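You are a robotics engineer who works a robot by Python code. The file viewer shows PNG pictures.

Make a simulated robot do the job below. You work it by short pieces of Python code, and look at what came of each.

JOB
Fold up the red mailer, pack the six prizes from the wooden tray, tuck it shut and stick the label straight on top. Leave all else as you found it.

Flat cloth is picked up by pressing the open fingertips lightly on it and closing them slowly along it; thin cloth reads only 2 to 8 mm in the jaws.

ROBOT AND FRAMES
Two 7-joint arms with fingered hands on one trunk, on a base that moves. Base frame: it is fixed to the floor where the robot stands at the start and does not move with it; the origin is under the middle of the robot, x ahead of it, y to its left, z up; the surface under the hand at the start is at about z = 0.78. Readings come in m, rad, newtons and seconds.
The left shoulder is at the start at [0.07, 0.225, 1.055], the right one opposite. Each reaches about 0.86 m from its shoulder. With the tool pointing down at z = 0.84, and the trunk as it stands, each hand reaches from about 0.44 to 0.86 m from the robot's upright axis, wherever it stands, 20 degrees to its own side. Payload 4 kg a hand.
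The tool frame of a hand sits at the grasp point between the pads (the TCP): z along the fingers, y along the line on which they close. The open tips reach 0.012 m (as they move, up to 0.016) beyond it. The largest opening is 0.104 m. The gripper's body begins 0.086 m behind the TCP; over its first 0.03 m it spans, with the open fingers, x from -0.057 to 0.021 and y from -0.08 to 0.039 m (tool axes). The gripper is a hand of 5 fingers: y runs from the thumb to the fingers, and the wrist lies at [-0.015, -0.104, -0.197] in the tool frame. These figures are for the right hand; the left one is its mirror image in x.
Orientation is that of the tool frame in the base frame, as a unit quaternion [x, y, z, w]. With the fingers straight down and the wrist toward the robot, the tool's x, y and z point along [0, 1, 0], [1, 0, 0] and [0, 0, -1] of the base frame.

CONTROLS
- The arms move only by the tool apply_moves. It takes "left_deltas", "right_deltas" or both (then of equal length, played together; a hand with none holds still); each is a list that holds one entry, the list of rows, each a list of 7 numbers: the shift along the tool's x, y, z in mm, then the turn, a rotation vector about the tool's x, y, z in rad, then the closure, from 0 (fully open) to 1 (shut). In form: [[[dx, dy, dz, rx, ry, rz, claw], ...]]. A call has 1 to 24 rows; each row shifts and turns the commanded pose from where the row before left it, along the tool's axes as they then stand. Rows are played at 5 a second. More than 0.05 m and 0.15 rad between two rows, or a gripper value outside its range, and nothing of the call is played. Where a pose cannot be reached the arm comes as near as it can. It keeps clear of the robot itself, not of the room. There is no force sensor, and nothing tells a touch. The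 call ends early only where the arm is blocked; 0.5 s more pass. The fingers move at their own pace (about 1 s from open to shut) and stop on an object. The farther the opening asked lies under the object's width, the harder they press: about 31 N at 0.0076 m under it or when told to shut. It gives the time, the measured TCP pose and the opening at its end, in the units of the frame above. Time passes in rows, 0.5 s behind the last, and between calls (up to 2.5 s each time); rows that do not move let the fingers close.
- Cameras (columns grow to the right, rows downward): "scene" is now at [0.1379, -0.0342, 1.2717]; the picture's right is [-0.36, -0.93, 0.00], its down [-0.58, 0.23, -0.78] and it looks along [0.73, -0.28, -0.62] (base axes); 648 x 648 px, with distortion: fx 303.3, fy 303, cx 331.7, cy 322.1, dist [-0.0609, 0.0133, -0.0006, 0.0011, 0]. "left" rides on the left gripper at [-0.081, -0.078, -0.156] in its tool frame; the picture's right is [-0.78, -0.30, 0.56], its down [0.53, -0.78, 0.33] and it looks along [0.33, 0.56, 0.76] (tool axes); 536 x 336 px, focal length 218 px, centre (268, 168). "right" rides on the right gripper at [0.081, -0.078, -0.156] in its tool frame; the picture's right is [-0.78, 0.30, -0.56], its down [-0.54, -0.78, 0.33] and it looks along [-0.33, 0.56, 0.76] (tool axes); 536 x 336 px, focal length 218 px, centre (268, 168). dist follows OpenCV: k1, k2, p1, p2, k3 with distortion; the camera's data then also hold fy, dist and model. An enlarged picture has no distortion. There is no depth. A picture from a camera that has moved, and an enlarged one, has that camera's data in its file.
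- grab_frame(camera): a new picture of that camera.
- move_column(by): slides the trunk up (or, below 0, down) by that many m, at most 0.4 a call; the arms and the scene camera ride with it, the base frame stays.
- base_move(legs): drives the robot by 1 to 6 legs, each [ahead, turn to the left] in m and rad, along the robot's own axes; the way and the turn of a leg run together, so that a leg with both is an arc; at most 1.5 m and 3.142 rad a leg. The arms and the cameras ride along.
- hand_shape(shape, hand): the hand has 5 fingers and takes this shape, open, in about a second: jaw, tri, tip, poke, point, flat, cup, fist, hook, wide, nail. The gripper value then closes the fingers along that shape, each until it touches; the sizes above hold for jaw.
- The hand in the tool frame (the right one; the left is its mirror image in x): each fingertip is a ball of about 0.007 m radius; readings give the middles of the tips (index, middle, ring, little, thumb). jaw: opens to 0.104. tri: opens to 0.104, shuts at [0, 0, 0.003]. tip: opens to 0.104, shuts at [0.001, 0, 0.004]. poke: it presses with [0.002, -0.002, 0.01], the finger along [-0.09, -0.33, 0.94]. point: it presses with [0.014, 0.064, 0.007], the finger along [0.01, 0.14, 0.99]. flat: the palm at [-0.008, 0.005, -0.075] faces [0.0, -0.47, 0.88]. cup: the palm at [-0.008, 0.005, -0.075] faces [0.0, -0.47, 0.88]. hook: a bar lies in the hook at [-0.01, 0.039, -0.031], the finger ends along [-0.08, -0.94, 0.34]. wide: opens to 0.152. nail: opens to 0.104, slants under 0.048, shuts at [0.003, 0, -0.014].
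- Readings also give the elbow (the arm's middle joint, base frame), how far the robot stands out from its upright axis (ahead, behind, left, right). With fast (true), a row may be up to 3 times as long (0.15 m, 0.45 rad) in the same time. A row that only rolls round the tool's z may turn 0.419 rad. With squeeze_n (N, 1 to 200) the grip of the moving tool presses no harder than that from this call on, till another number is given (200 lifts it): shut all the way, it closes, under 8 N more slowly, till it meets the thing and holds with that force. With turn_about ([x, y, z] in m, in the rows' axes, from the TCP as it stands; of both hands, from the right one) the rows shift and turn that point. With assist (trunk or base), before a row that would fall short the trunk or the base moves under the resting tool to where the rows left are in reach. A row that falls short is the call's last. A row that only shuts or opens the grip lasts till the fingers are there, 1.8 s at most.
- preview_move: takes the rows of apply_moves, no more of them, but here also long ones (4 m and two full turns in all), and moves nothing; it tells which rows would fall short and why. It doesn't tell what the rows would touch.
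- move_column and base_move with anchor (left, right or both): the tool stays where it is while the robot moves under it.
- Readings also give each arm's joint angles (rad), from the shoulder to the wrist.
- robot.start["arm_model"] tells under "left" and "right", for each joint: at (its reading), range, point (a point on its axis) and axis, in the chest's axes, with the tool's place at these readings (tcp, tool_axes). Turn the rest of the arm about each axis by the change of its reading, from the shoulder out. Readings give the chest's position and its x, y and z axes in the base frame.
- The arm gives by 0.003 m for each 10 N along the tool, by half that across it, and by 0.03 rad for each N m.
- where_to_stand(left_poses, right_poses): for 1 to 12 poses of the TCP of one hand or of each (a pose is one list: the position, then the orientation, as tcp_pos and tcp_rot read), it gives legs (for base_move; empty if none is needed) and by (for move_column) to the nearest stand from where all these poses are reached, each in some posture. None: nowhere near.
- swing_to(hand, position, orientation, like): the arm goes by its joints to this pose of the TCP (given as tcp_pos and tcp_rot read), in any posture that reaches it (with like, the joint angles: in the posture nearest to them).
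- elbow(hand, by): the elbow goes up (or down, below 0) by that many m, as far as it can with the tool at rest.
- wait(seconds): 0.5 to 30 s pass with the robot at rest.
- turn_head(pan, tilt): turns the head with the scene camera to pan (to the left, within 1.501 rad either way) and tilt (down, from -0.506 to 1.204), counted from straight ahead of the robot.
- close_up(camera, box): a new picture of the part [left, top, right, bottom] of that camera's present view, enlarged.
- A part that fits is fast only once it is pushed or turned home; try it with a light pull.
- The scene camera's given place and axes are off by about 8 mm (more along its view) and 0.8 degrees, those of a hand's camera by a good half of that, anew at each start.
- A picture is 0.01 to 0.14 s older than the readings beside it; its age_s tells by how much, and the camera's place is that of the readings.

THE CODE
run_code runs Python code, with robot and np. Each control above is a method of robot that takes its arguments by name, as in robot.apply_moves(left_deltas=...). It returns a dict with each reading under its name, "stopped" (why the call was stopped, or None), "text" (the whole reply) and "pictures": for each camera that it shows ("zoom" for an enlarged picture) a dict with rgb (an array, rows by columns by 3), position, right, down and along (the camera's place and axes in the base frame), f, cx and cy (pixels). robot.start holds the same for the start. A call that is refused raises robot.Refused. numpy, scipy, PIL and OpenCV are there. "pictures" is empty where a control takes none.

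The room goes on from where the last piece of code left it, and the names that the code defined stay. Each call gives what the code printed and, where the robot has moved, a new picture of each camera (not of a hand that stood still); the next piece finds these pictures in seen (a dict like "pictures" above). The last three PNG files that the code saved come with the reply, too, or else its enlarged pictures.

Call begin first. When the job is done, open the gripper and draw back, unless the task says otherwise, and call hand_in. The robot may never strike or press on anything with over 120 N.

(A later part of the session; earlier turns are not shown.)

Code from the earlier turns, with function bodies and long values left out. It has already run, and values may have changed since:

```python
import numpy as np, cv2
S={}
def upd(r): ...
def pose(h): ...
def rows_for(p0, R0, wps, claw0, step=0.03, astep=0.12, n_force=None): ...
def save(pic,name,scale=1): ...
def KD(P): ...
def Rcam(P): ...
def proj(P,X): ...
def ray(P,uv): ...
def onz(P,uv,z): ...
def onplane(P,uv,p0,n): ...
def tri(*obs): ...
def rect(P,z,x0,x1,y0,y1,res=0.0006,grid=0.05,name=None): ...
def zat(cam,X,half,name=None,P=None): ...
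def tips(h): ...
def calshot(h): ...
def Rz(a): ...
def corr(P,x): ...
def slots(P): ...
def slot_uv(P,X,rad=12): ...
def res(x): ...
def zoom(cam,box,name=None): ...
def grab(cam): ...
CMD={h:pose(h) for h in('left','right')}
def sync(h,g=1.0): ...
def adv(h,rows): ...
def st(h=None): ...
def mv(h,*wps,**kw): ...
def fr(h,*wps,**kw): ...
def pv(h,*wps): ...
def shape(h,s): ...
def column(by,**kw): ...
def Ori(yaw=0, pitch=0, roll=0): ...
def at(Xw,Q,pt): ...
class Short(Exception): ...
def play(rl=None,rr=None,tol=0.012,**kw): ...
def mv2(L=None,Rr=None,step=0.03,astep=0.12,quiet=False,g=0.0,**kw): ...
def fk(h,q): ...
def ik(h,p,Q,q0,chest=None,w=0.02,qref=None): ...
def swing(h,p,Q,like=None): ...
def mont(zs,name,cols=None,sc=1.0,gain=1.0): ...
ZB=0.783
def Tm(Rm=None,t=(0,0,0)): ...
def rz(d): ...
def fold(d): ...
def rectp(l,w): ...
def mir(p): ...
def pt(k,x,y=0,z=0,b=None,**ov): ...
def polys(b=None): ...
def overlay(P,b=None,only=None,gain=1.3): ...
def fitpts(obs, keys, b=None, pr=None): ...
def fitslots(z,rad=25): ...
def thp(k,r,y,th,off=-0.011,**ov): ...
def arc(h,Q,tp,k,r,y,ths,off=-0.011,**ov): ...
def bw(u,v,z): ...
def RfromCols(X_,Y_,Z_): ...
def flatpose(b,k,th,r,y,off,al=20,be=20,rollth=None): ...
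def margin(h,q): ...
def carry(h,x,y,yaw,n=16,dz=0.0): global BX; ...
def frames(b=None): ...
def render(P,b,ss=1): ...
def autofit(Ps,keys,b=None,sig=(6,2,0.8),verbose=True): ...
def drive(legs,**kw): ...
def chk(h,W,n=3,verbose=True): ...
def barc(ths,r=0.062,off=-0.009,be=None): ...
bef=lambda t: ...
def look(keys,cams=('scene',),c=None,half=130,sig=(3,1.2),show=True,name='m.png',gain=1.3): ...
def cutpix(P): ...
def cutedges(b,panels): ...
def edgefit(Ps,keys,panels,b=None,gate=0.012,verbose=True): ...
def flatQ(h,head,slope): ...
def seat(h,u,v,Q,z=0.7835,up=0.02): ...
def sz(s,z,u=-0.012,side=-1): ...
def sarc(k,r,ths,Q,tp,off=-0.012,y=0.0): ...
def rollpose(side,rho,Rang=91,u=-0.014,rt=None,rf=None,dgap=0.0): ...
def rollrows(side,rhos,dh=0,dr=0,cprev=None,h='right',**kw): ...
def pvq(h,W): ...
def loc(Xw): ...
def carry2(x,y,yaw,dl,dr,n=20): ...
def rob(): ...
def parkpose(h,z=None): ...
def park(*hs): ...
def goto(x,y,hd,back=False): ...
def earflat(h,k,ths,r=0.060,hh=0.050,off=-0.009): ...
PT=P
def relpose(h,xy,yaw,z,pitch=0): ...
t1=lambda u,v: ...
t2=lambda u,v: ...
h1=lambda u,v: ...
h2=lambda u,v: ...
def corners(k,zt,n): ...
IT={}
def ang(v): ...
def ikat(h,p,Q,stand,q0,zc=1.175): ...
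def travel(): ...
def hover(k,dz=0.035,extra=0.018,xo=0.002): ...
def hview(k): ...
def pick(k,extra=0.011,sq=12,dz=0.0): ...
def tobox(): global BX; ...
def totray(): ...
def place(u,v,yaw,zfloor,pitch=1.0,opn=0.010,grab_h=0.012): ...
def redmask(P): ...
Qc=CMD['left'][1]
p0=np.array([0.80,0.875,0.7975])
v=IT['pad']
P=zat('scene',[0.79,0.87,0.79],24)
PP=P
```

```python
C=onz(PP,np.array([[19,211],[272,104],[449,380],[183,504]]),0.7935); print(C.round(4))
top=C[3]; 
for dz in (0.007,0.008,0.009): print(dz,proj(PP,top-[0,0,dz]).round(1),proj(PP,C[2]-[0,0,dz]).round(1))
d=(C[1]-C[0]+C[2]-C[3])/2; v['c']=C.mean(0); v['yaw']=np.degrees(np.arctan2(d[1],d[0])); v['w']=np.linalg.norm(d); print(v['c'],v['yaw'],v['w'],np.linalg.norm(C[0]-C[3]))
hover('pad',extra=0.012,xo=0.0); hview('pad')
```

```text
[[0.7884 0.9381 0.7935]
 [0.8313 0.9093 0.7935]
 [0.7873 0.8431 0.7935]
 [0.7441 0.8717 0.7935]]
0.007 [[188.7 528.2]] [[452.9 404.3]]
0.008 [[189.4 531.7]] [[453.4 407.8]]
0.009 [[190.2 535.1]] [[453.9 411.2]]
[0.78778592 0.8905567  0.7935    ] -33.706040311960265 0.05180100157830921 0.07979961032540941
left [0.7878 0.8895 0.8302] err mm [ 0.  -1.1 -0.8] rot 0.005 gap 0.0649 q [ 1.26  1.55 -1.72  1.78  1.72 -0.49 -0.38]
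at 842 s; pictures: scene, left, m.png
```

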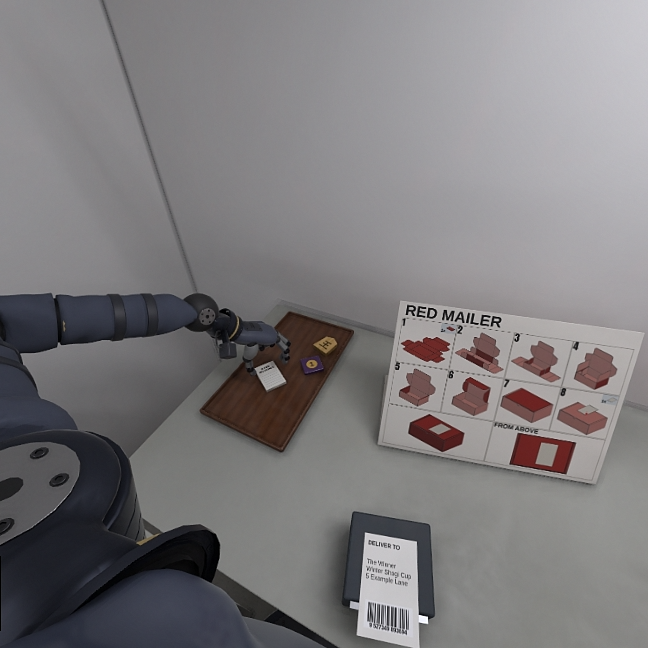

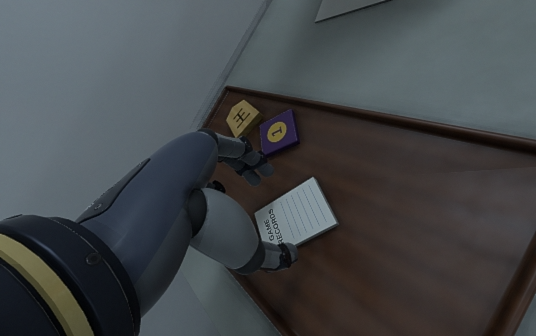

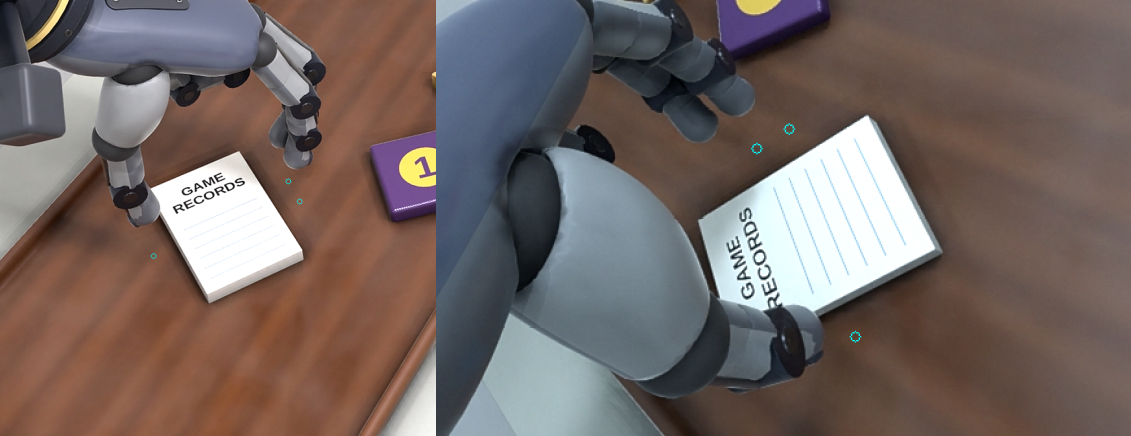

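```python
v['Q']=Ori(v['yaw'],0.3)
mv('left',(v['p']+[0,0,0.010],v['Q']),(v['p']+[0,0,0.0],v['Q'],None,3),(None,None,None,2),step=0.012)
print(tips('left')[[0,1,4]].round(4))
mv('left',(None,None,1.0,1),(None,None,None,6),squeeze_n=12)
print(tips('left')[[0,1,4]].round(4))
mv('left',(v['p']+[0,0,0.0012],v['Q'],None,2),(None,None,None,5))
print(tips('left')[[0,1,4]].round(4))
mv('left',(v['p']+[0,0,0.008],v['Q']),step=0.002)
mv('left',(v['p']+[0,0,0.025],v['Q']),step=0.006); print(S['left_fingertips'])
z1=zat('left',pose('left')[0],90); z2=zat('scene',pose('left')[0],32)
mont([z1,z2],'m.png',sc=1.2,gain=1.3)
```

```text
left [0.7892 0.8908 0.7957] err mm [ 1.4  0.2 -0.3] rot 0.006 gap 0.0624 q [ 1.21  1.49 -1.76  1.71  1.77 -0.4  -0.45]
[[0.8169 0.8632 0.7918]
 [0.8264 0.876  0.7922]
 [0.7555 0.9127 0.7921]]
left [0.7879 0.8909 0.7965] err mm [0.1 0.3 0.5] rot 0.007 gap 0.0466 q [ 1.21  1.49 -1.76  1.71  1.77 -0.41 -0.45]
[[0.808  0.8677 0.7926]
 [0.8168 0.8813 0.7925]
 [0.7618 0.909  0.7935]]
left [0.7878 0.8909 0.7965] err mm [ 0.   0.3 -0.7] rot 0.007 gap 0.0465 q [ 1.21  1.49 -1.76  1.71  1.77 -0.41 -0.45]
[[0.8079 0.8677 0.7926]
 [0.8167 0.8813 0.7925]
 [0.7617 0.909  0.7935]]
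left [0.7884 0.8919 0.8042] err mm [0.6 1.3 0.2] rot 0.006 gap 0.0466 q [ 1.22  1.5  -1.75  1.72  1.76 -0.42 -0.44]
left [0.7859 0.8899 0.82  ] err mm [-1.9 -0.7 -1. ] rot 0.006 gap 0.0466 q [ 1.24  1.53 -1.73  1.76  1.73 -0.47 -0.4 ]
[[-0.0077, 0.029, 0.0034], [0.0082, 0.0293, 0.0041], [0.0253, -0.005, -0.0651], [0.0376, -0.0059, -0.0709], [0.0004, -0.0318, 0.0029]]
at 850 s; pictures: scene, left, m.png
```

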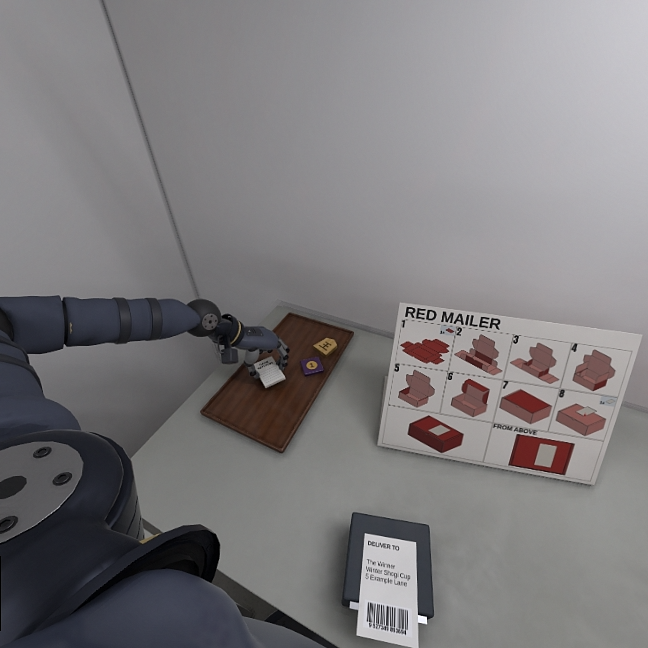

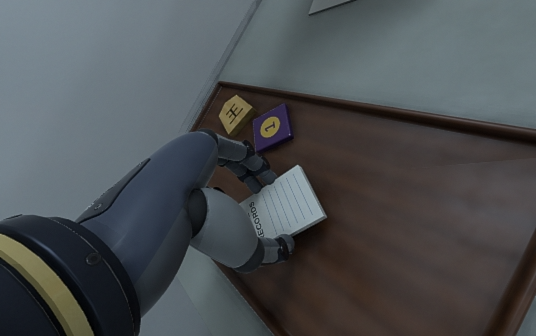

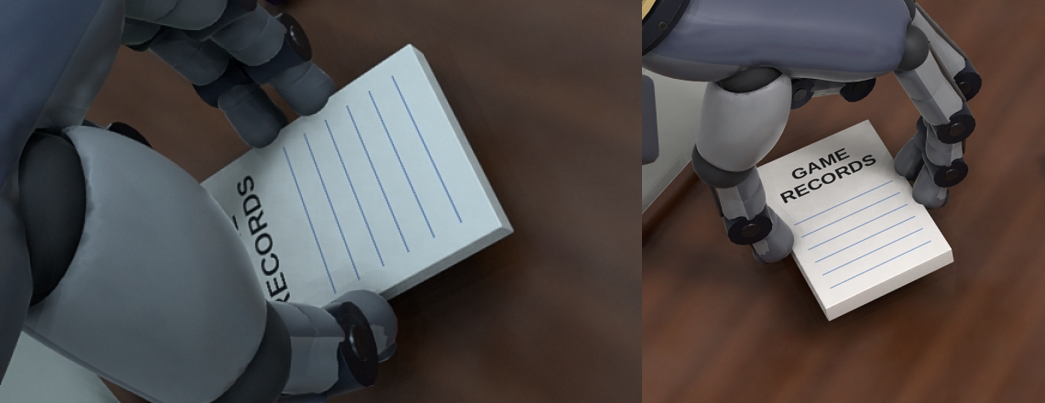

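```python
g0=S['left_finger_gap']; p,Qc=CMD['left']
mv('left',(p+[0,0,0.03],Qc),(p+[-0.03,0,0.0],Qc),(p+[0,0,0.03],Qc),step=0.04)
assert abs(S['left_finger_gap']-g0)<0.001
tobox(); assert S['left_finger_gap']>0.043
z=place(-0.008,0.043,-90,ZB+0.009,pitch=0.3,grab_h=0.0115)
```

```text
left [0.7864 0.892  0.8511] err mm [-1.4  1.4  0.1] rot 0.006 gap 0.0465 q [ 1.26  1.57 -1.66  1.8   1.72 -0.56 -0.38]
[[0.0, 0.97], [-0.29, 0.0], [0.0, -1.57]]
base [0.0798, 0.2977, -0.761] chest [0.08, 0.3004, 1.1734]
{'x': 0.5892, 'y': -0.0864, 'yaw': -1.5} cost 244
gap 0.0
Traceback (most recent call last):
  File "code131", line 4, in <module>
    tobox(); assert S['left_finger_gap']>0.043
                    ^^^^^^^^^^^^^^^^^^^^^^^^^^
AssertionError
at 863 s; pictures: scene, right, left, 939_zoom.png
```

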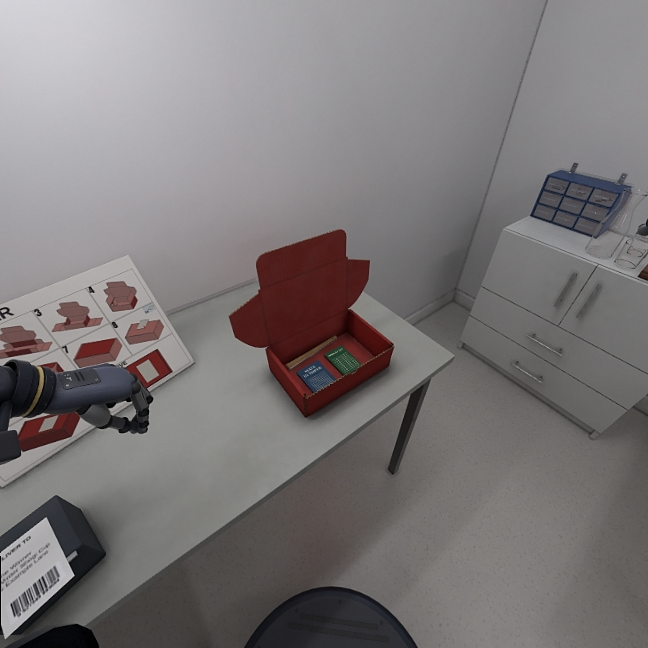

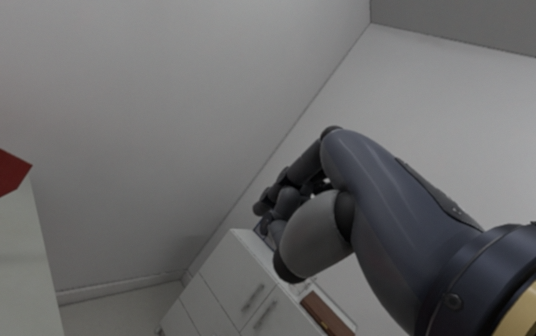

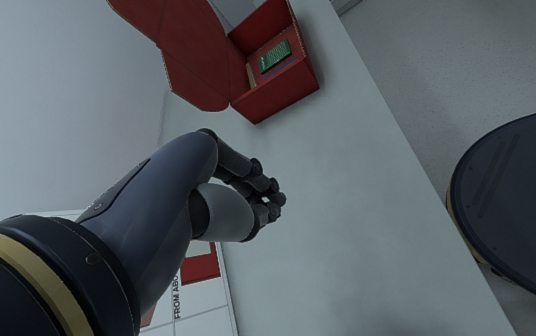

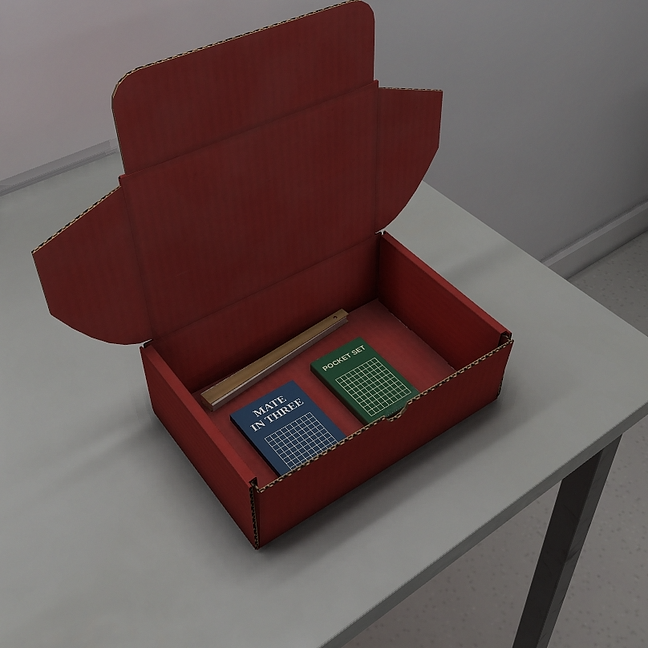

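```python
ims=[]
for pan,tilt in ((1.45,0.75),(1.45,1.2),(0.6,1.2)):
    upd(robot.turn_head(pan=pan,tilt=tilt)); ims.append(grab('scene'))
mont(ims,'m.png',sc=1.0,gain=1.3); LK=ims
```

```text
at 868 s; pictures: scene, m.png
```

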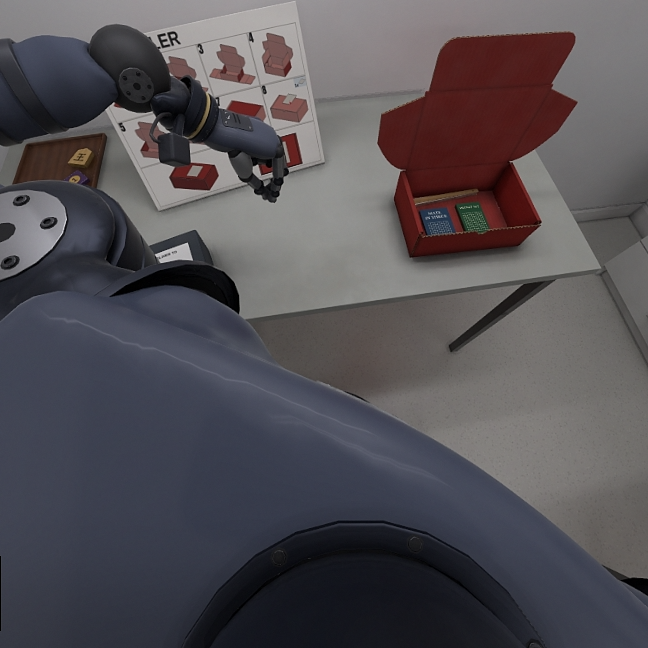

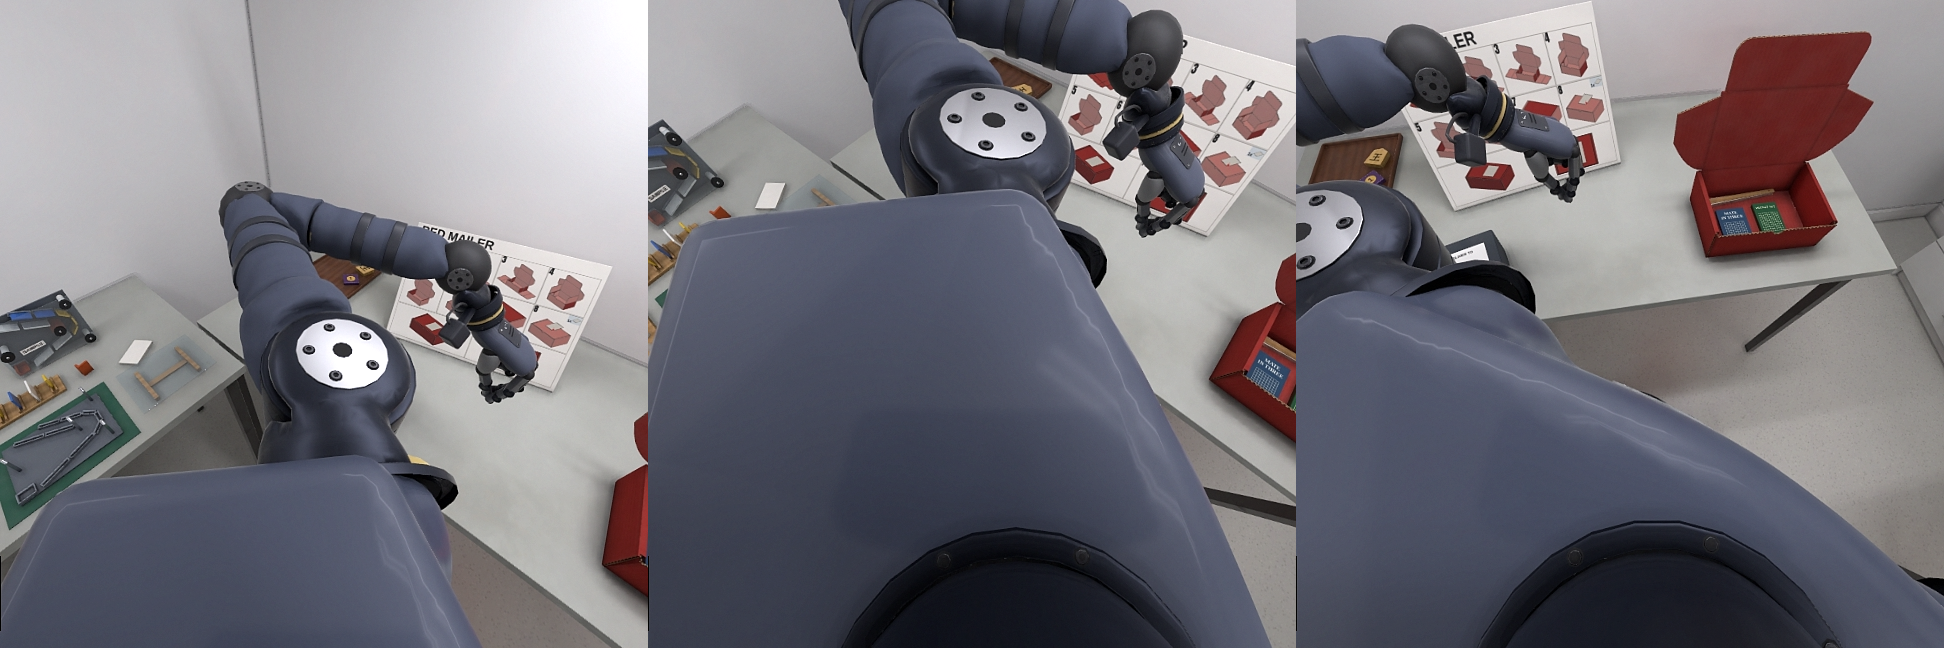

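```python
upd(robot.turn_head(pan=1.5,tilt=0.6)); P0=grab('scene')
X=onz(LK[0],np.array([[135,352]]),0.78)[0]; print(X)
z1=zat('scene',X,40); z2=zat('scene',X+[-0.05,0,0],120)
mont([z1,z2],'m.png',gain=1.2)
import os,glob; fs=sorted(glob.glob('*.png'),key=os.path.getmtime); print(os.getcwd(),len(fs),fs[:40])
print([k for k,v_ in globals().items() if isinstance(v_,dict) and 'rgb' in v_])
```

```text
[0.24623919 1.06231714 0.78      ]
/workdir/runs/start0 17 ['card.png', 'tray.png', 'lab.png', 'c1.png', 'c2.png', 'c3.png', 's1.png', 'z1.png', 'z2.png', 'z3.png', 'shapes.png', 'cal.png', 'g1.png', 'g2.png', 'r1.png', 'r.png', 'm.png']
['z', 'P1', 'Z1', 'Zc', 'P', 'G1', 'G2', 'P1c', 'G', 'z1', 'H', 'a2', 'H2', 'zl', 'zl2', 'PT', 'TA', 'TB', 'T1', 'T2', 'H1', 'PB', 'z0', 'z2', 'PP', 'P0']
at 869 s; pictures: scene, m.png
```

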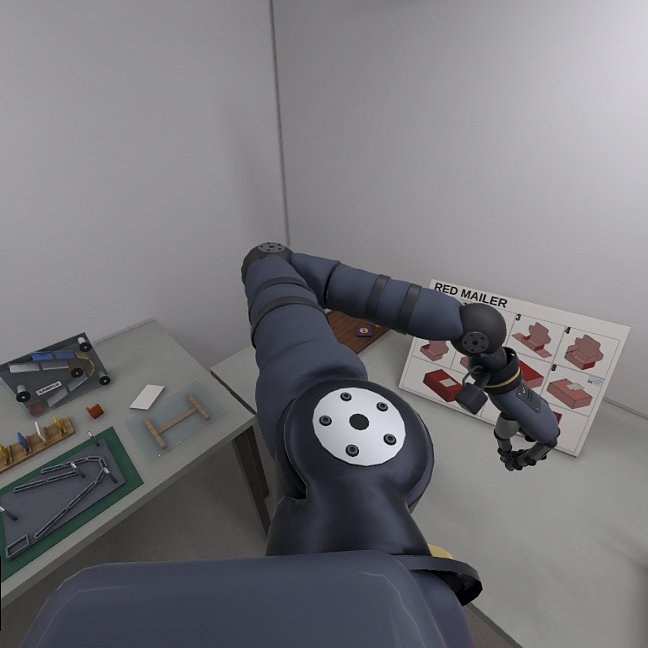

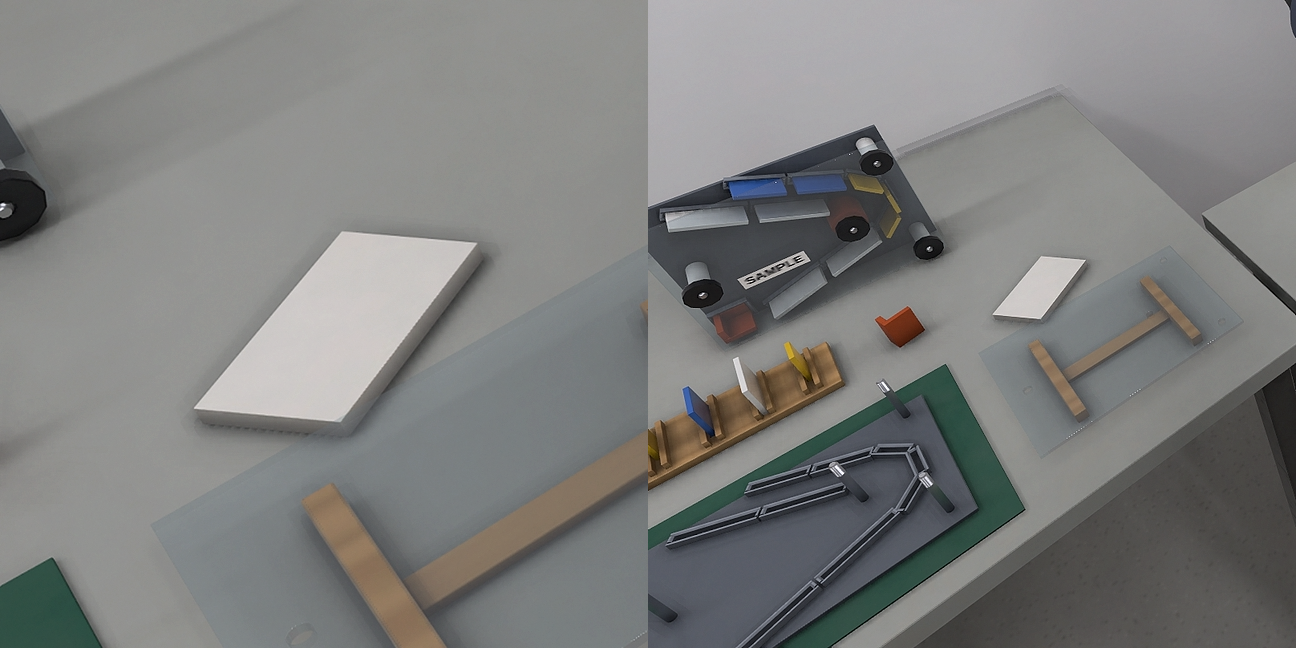

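```python
ZS1,ZS2=z1,z2
c={k:v_ for k,v_ in globals().items() if isinstance(v_,dict) and 'rgb' in v_}
for k,v_ in list(globals().items()):
    if isinstance(v_,(list,tuple)):
        for i,e in enumerate(v_):
            if isinstance(e,dict) and 'rgb' in e: c[f'{k}[{i}]']=e
for k,v_ in robot.start['pictures'].items(): c['start_'+k]=v_
for k,P_ in c.items():
    try:
        d=np.array([0.25,1.0,0.78])-np.array(P_['position']); 
        if d@np.array(P_['along'])>0:
            uv=proj(P_,[0.25,1.0,0.78])[0]; H_,W_=np.asarray(P_['rgb']).shape[:2]
            if -30<uv[0]<W_+30 and -30<uv[1]<H_+30: print(k,uv.round(),np.round(P_['position'],2))
    except Exception as e: print(k,e)
print(sorted(os.listdir('.'))[:30]); print(os.listdir('..'))
save(np.zeros((8,8,3)),'m.png')
```

```text
z1 [418. 417.] [0.19 0.34 1.39]
PT [187. 352.] [0.1  0.31 1.38]
z2 [418. 317.] [0.19 0.34 1.39]
P0 [157. 409.] [0.19 0.34 1.39]
ZS1 [418. 417.] [0.19 0.34 1.39]
ZS2 [418. 317.] [0.19 0.34 1.39]
ims[0] [147. 363.] [0.18 0.33 1.38]
ims[1] [137. 208.] [0.16 0.31 1.34]
LK[0] [147. 363.] [0.18 0.33 1.38]
LK[1] [137. 208.] [0.16 0.31 1.34]
['.link', '.mark', '.new', '.shown', 'c1.png', 'c2.png', 'c3.png', 'cal.png', 'card.png', 'g1.png', 'g2.png', 'lab.png', 'm.png', 'now.json', 'pics', 'printed.txt', 'r.png', 'r1.png', 's1.png', 'shapes.png', 'tray.png', 'z1.png', 'z2.png', 'z3.png']
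['start0']
at 869 s; pictures: m.png
```

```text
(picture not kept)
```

```python
a=rect(PT,0.78,-0.1,0.5,0.75,1.35,res=0.001,grid=0.1); b=rect(P0,0.78,-0.1,0.5,0.75,1.35,res=0.001,grid=0.1)
mont([a,b],'m.png',gain=1.3)
```

```text
at 869 s; pictures: m.png
```

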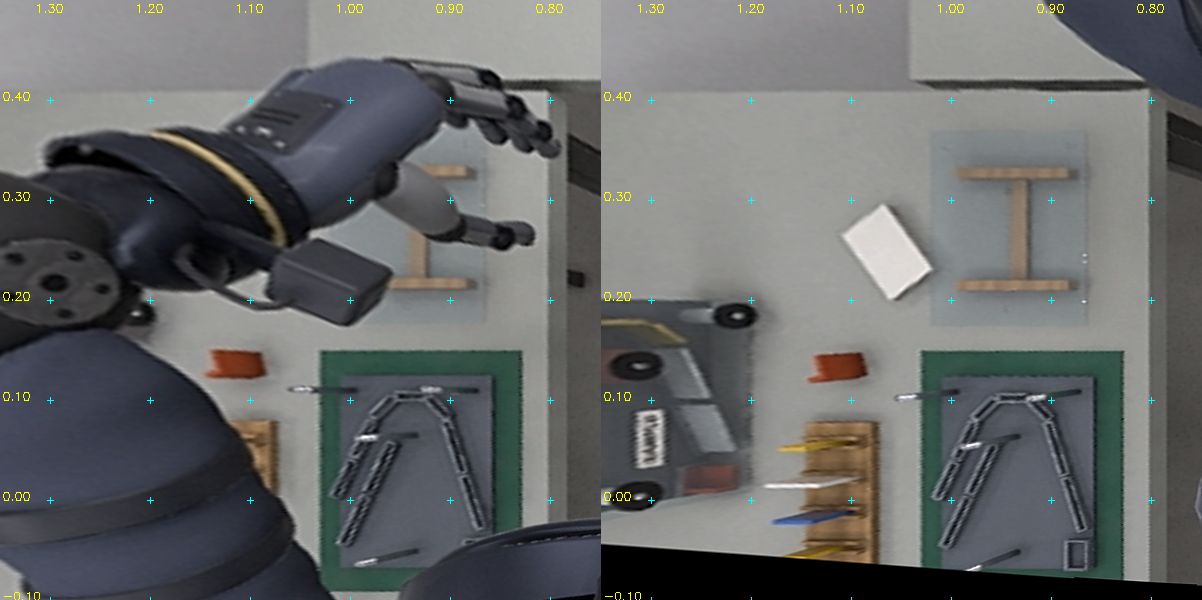

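```python
mv('left',(None,None,0.35,1),(None,None,None,2),quiet=True,squeeze_n=12)
goto(0.19,0.46,45)
upd(robot.turn_head(pan=0.55,tilt=0.72)); print(rob(), S['left_elbow'])
Pz=zat('scene',[0.248,1.064,0.785],30); save(Pz,'m.png')
```

```text
[[0.0, 1.73], [0.19, 0.0], [0.0, -0.18]]
base [0.188, 0.4601, 0.795] chest [0.1888, 0.4607, 1.1735]
(np.float64(0.189), np.float64(0.4605), np.float64(0.7907721747375683)) [-0.2082, 0.8329, 1.1834]
at 880 s; pictures: scene, right, left, m.png
```

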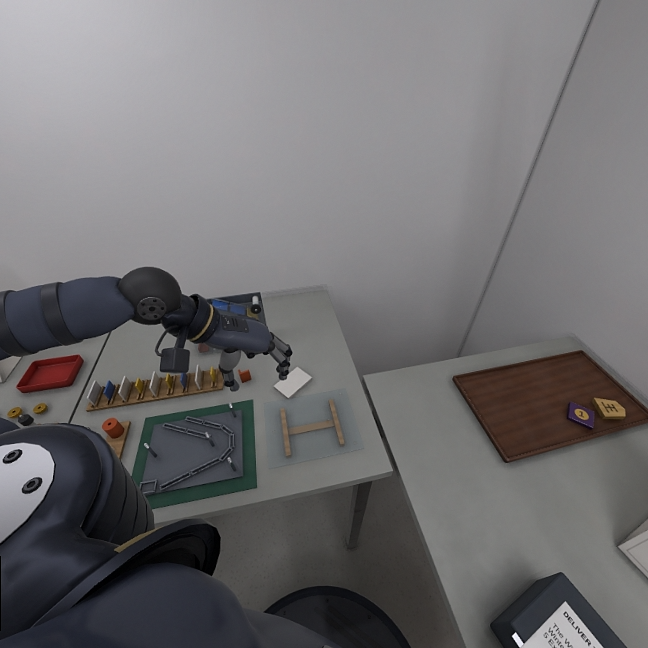

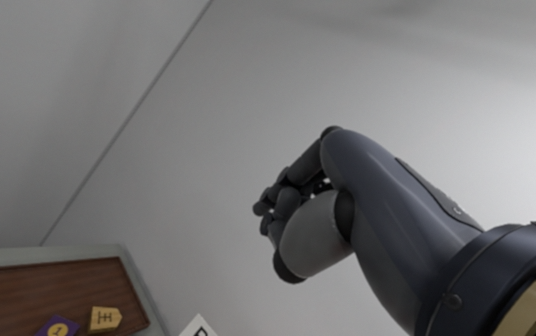

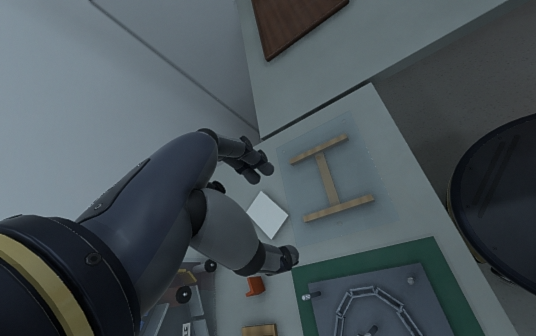

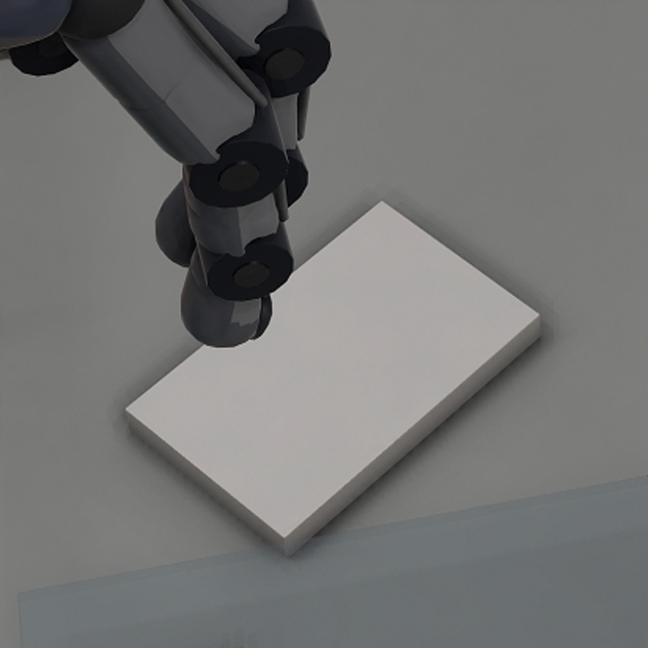

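```python
uvA=np.array([[125,410],[382,201],[541,315],[286,540]]); uvB=np.array([[194,408],[341,231],[478,243],[342,421]])
for a_,b_ in zip(uvA,uvB):
    try: print(tri([Pz,ZS1],[a_,b_]))
    except Exception as e: print(e); break
C=onz(Pz,uvA,0.7875); print(C.round(4),[np.linalg.norm(C[i]-C[i-1]).round(4) for i in range(4)])
d=(C[3]-C[0]+C[2]-C[1])/2; print(C.mean(0),np.degrees(np.arctan2(d[1],d[0])))
Pt=zat('scene',[0.66,0.88,0.79],60)
save(np.clip(rect(Pt,0.795,0.60,0.74,0.74,1.02,res=0.0003,grid=0.02)*1.6,0,255),'m.png')
```

```text
float() argument must be a string or a real number, not 'dict'
[[0.2004 1.0482 0.7875]
 [0.2647 1.0957 0.7875]
 [0.2957 1.0541 0.7875]
 [0.2316 1.0063 0.7875]] [np.float64(0.0523), np.float64(0.0799), np.float64(0.0519), np.float64(0.08)]
[0.24811637 1.05106148 0.7875    ] -53.368135410603145
at 880 s; pictures: m.png
```

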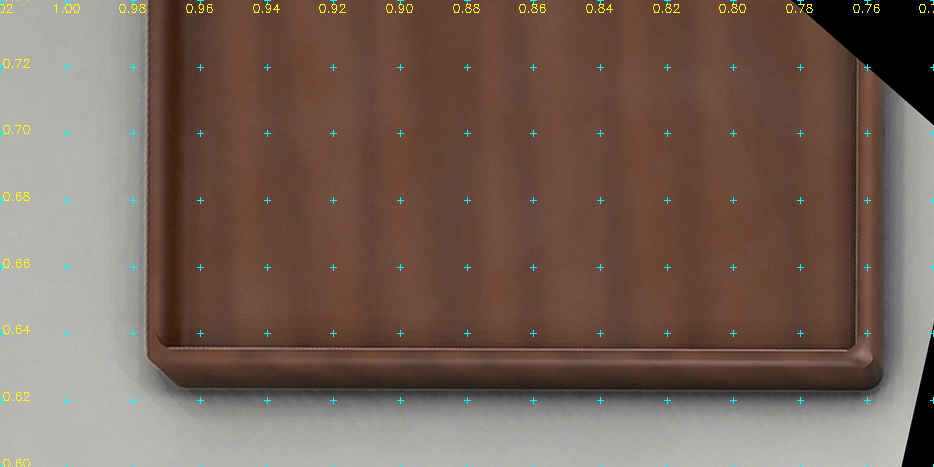

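```python
for a_,b_ in zip(uvA,uvB): print(tri((Pz,a_),(ZS1,b_)))
X,e=tri((Pz,[18,593]),(ZS1,[151,523])); print('plate corner',X,e, onz(Pz,np.array([[18,593],[646,476]]),X[2]))
v=IT['pad']; v['c']=C.mean(0); v['yaw']=-53.4; v['w']=0.052
Qp=Ori(v['yaw'],0.3); p=v['c'].copy(); p[2]=0.791
W=[(p+[-0.02,-0.02,0.15],Qp,1-0.062/0.104),(p+[0,0,0.08],Qp),(p+[0,0,0.035],Qp)]
W2=[(p,Qp),(p+[0,0,0.04],Qp),([0.45,0.95,0.835],Ori(-25,0.3)),([0.634,0.87,0.83],Ori(0,0.3)),([0.634,0.87,0.795],Ori(0,0.3))]
print(pvq('left',W+W2))
save(np.zeros((8,8,3)),'m.png')
```

```text
(array([0.20045329, 1.04486096, 0.79197438]), [0.0003, 0.0003])
(array([0.26409297, 1.09195   , 0.79208819]), [0.0005, 0.0005])
(array([0.29505833, 1.05154787, 0.79082157]), [0.0004, 0.0004])
(array([0.23139636, 1.00282002, 0.79251865]), [0.0003, 0.0003])
plate corner [0.17566651 0.99661843 0.80033163] [0.0002, 0.0002] [[0.17590922 0.99652165 0.80033163]
 [0.30903118 0.99643273 0.80033163]]
every row is in reach
at 880 s; pictures: scene, m.png
```

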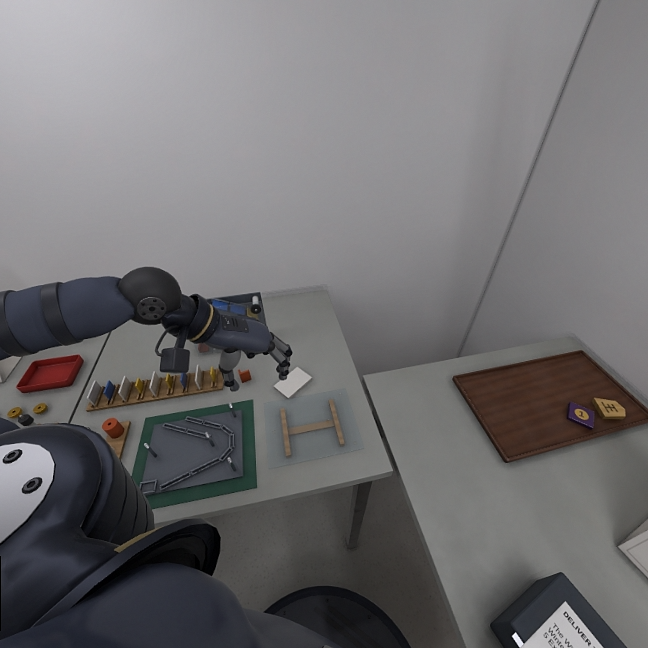

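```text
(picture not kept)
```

```python
fr('left',*W[:2]); v['p']=p; v['Q']=Qp
zl=zat('left',v['c'],110); zs=zat('scene',v['c'],40); print(S['left_elbow'])
mont([zl,zs],'m.png',sc=1.5,gain=1.2); print(np.asarray(zl['rgb']).shape,proj(zl,C).round(1))
```

```text
left [0.2478 1.05   0.871 ] err mm [-0.3 -1.1 -0. ] rot 0.001 gap 0.0618 q [ 1.35  1.23 -1.61  1.46  2.2  -1.31 -1.65]
[-0.0514, 0.9735, 1.1471]
(336, 536, 3) [[368.4 183. ]
 [221.4 254.9]
 [188.  159.4]
 [315.   85. ]]
at 883 s; pictures: scene, left, m.png
```

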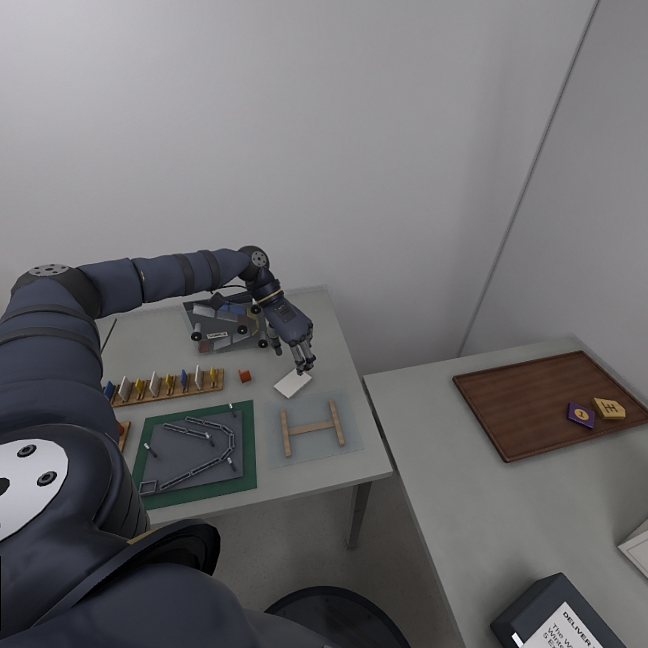

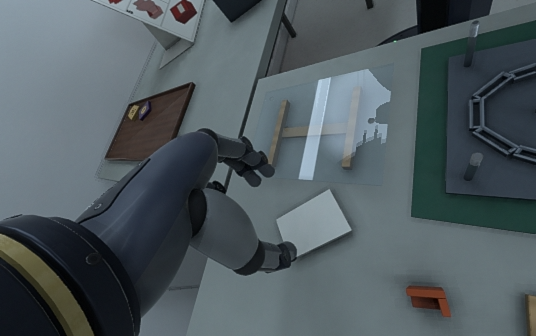

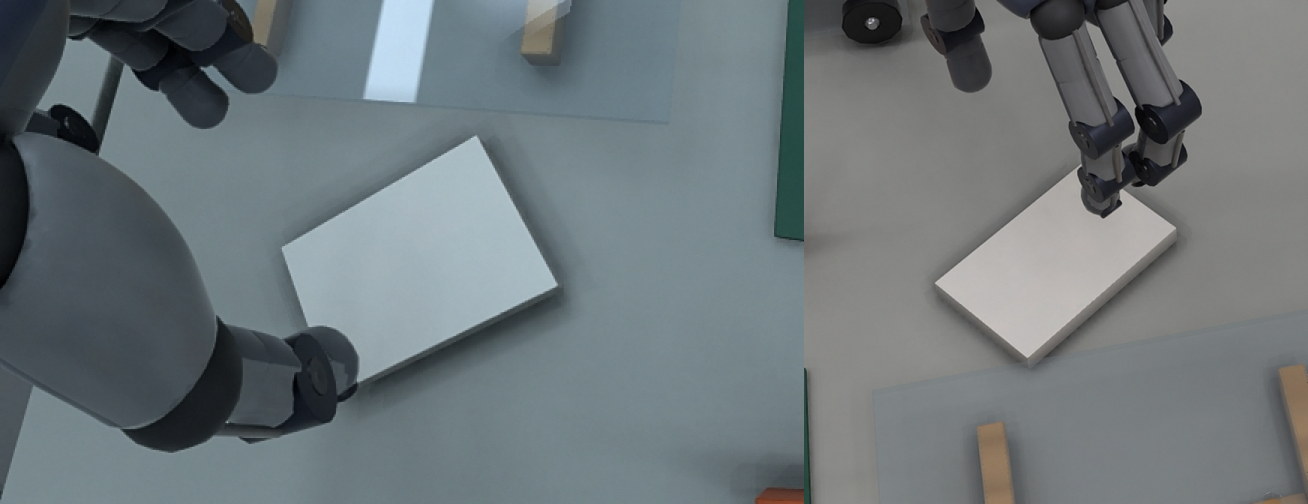

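```python
T=[tri((Pz,uvA[i]),(zl,np.array(u)/1.5)) for i,u in ((0,[559,286]),(2,[281,247]),(3,[477,135]))]; print(T)
c=(T[0][0]+T[1][0])/2; print(c)
p=c.copy(); p[2]=0.791; v['p']=p
fr('left',(p+[0,0,0.03],Qp),quiet=True)
mv('left',(p+[0,0,0.008],Qp),(None,None,None,2),step=0.008)
for dz in (0.004,0.002,0.0,-0.0015):
    mv('left',(p+[0,0,dz],Qp,None,2),(None,None,None,2))
    if pose('left')[0][2]-CMD['left'][0][2]>0.0022: break
print(tips('left')[[0,1,4]].round(4))
zl=zat('left',v['c'],110); zs=zat('scene',v['c'],30); mont([zl,zs],'m.png',sc=1.5,gain=1.2)
```

```text
[(array([0.19973896, 1.05102317, 0.78354624]), [0.0005, 0.0005]), (array([0.29642951, 1.05649501, 0.78505428]), [0.0006, 0.0006]), (array([0.23122391, 1.00808309, 0.78459429]), [0.0004, 0.0004])]
[0.24808423 1.05375909 0.78430026]
left [0.2496 1.0524 0.7992] err mm [ 1.5 -1.4  0.2] rot 0.003 gap 0.0618 q [ 1.23  1.15 -1.65  1.35  2.22 -1.2  -1.78]
left [0.2486 1.0544 0.7948] err mm [ 0.5  0.6 -0.2] rot 0.002 gap 0.0618 q [ 1.22  1.14 -1.65  1.33  2.22 -1.2  -1.8 ]
left [0.2481 1.0546 0.7928] err mm [ 0.   0.8 -0.2] rot 0.002 gap 0.0618 q [ 1.21  1.14 -1.65  1.33  2.22 -1.2  -1.8 ]
left [0.2484 1.0543 0.7926] err mm [0.3 0.5 1.6] rot 0.005 gap 0.0618 q [ 1.21  1.14 -1.65  1.32  2.23 -1.2  -1.8 ]
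left [0.2486 1.0543 0.7924] err mm [0.5 0.5 2.9] rot 0.002 gap 0.0625 q [ 1.21  1.14 -1.65  1.32  2.22 -1.2  -1.8 ]
[[0.2644 1.0186 0.7896]
 [0.2792 1.028  0.7883]
 [0.2255 1.0843 0.789 ]]
at 889 s; pictures: scene, left, m.png
```

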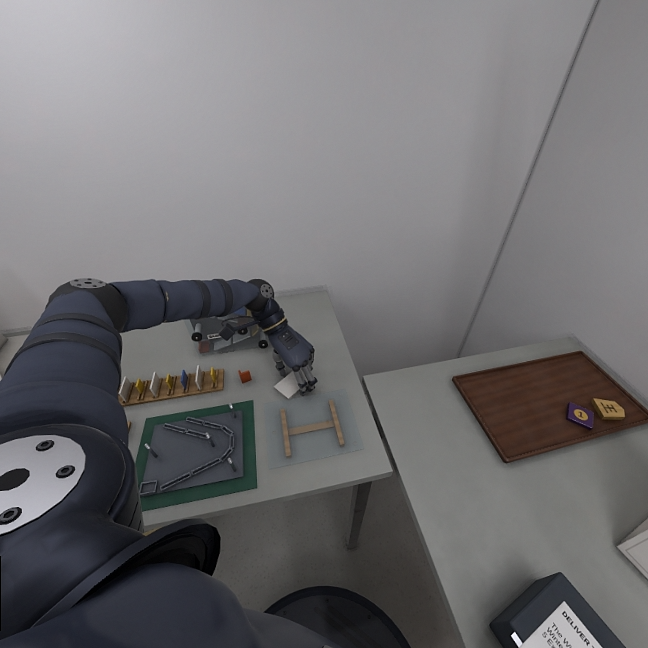

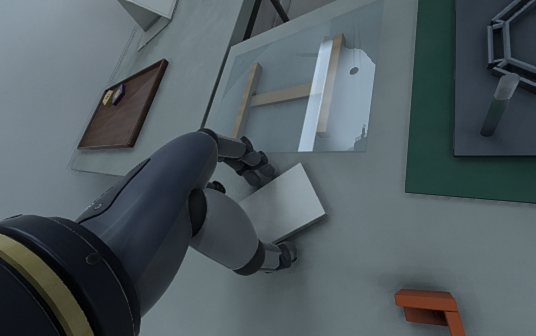

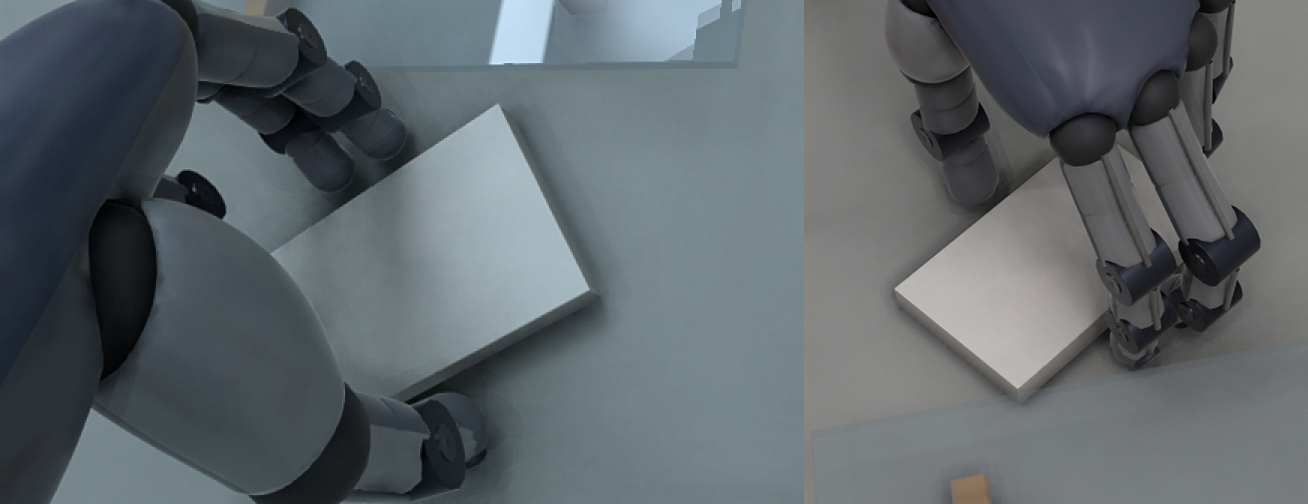

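```python
mv('left',(p+[0,0,0.0],Qp,None,2),quiet=True)
mv('left',(None,None,1.0,1),(None,None,None,8),squeeze_n=6)
print(S['left_fingertips'])
mv('left',(p+[0,0,0.0015],Qp,None,2),(None,None,None,5))
mv('left',(p+[0,0,0.008],Qp),step=0.002)
mv('left',(p+[0,0,0.02],Qp),step=0.004); print(S['left_fingertips'])
zl=zat('left',pose('left')[0],90); zs=zat('scene',v['c'],30); mont([zl,zs],'m.png',sc=1.5,gain=1.2)
```

```text
left [0.2488 1.0544 0.7925] err mm [0.7 0.6 1.5] rot 0.004 gap 0.0475 q [ 1.21  1.14 -1.65  1.33  2.22 -1.2  -1.8 ]
[[-0.0079, 0.0299, 0.0045], [0.0084, 0.0301, 0.0039], [0.0249, -0.0064, -0.064], [0.0371, -0.0056, -0.0694], [0.0003, -0.0333, 0.0029]]
left [0.2489 1.0545 0.7927] err mm [0.8 0.7 0.2] rot 0.002 gap 0.0473 q [ 1.21  1.14 -1.65  1.32  2.22 -1.2  -1.8 ]
left [0.2469 1.055  0.798 ] err mm [-1.2  1.2 -1. ] rot 0.002 gap 0.0472 q [ 1.22  1.14 -1.64  1.34  2.22 -1.21 -1.79]
left [0.2502 1.0559 0.8113] err mm [2.1 2.1 0.3] rot 0.002 gap 0.0472 q [ 1.24  1.16 -1.63  1.36  2.21 -1.23 -1.77]
[[-0.0094, 0.0302, 0.0042], [0.0086, 0.0294, 0.0042], [0.0248, -0.0052, -0.065], [0.0376, -0.0064, -0.0703], [0.0003, -0.0333, 0.0029]]
at 895 s; pictures: scene, left, m.png
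```

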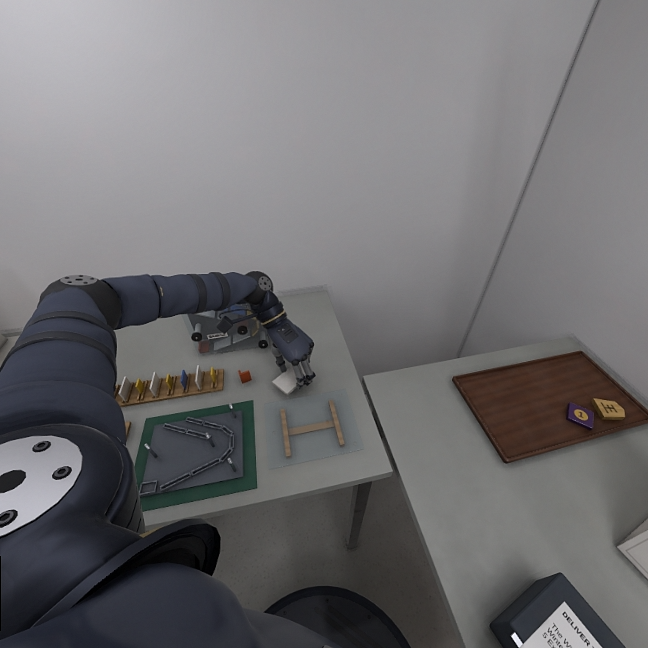

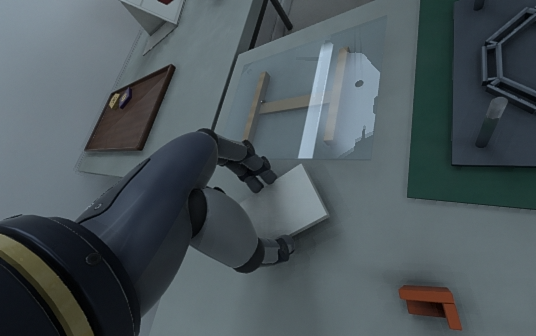

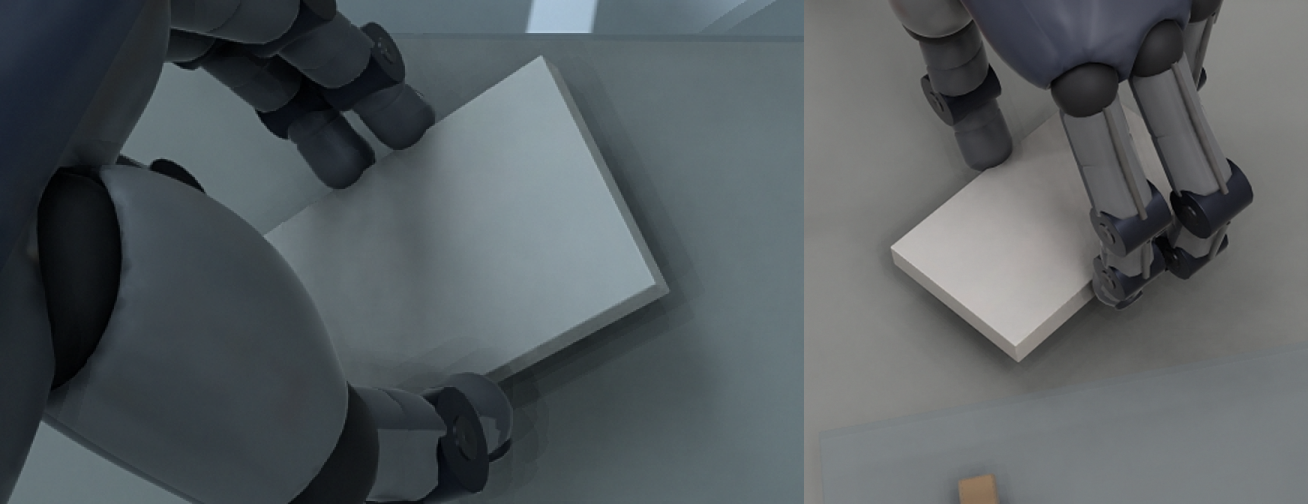

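```python
mv('left',(p+[0,0,0.038],Qp),step=0.005,quiet=True)
mv('left',([0.255,1.054,0.829],Qp),step=0.004,quiet=True)
mv('left',([0.35,1.035,0.829],Ori(-48,0.3)),([0.46,0.955,0.829],Ori(-35,0.3)),step=0.012,astep=0.03)
assert S['left_finger_gap']>0.044
mv('left',([0.60,0.875,0.825],Ori(0,0.3)),step=0.012,astep=0.04)
upd(robot.turn_head(pan=0.0,tilt=0.8))
zl=zat('left',[0.63,0.85,0.79],150); zs=zat('scene',[0.62,0.85,0.80],55); mont([zl,zs],'m.png',sc=1.7,gain=1.4)
```

```text
left [0.4601 0.9563 0.8283] err mm [ 0.1  1.3 -0.7] rot 0.006 gap 0.0476 q [ 1.38  0.8  -1.75  1.51  2.   -0.78 -0.96]
left [0.6031 0.8762 0.8233] err mm [ 3.1  1.2 -1.7] rot 0.002 gap 0.0473 q [ 1.53  0.38 -2.    1.49  1.18 -0.54  0.61]
at 908 s; pictures: scene, left, m.png
```

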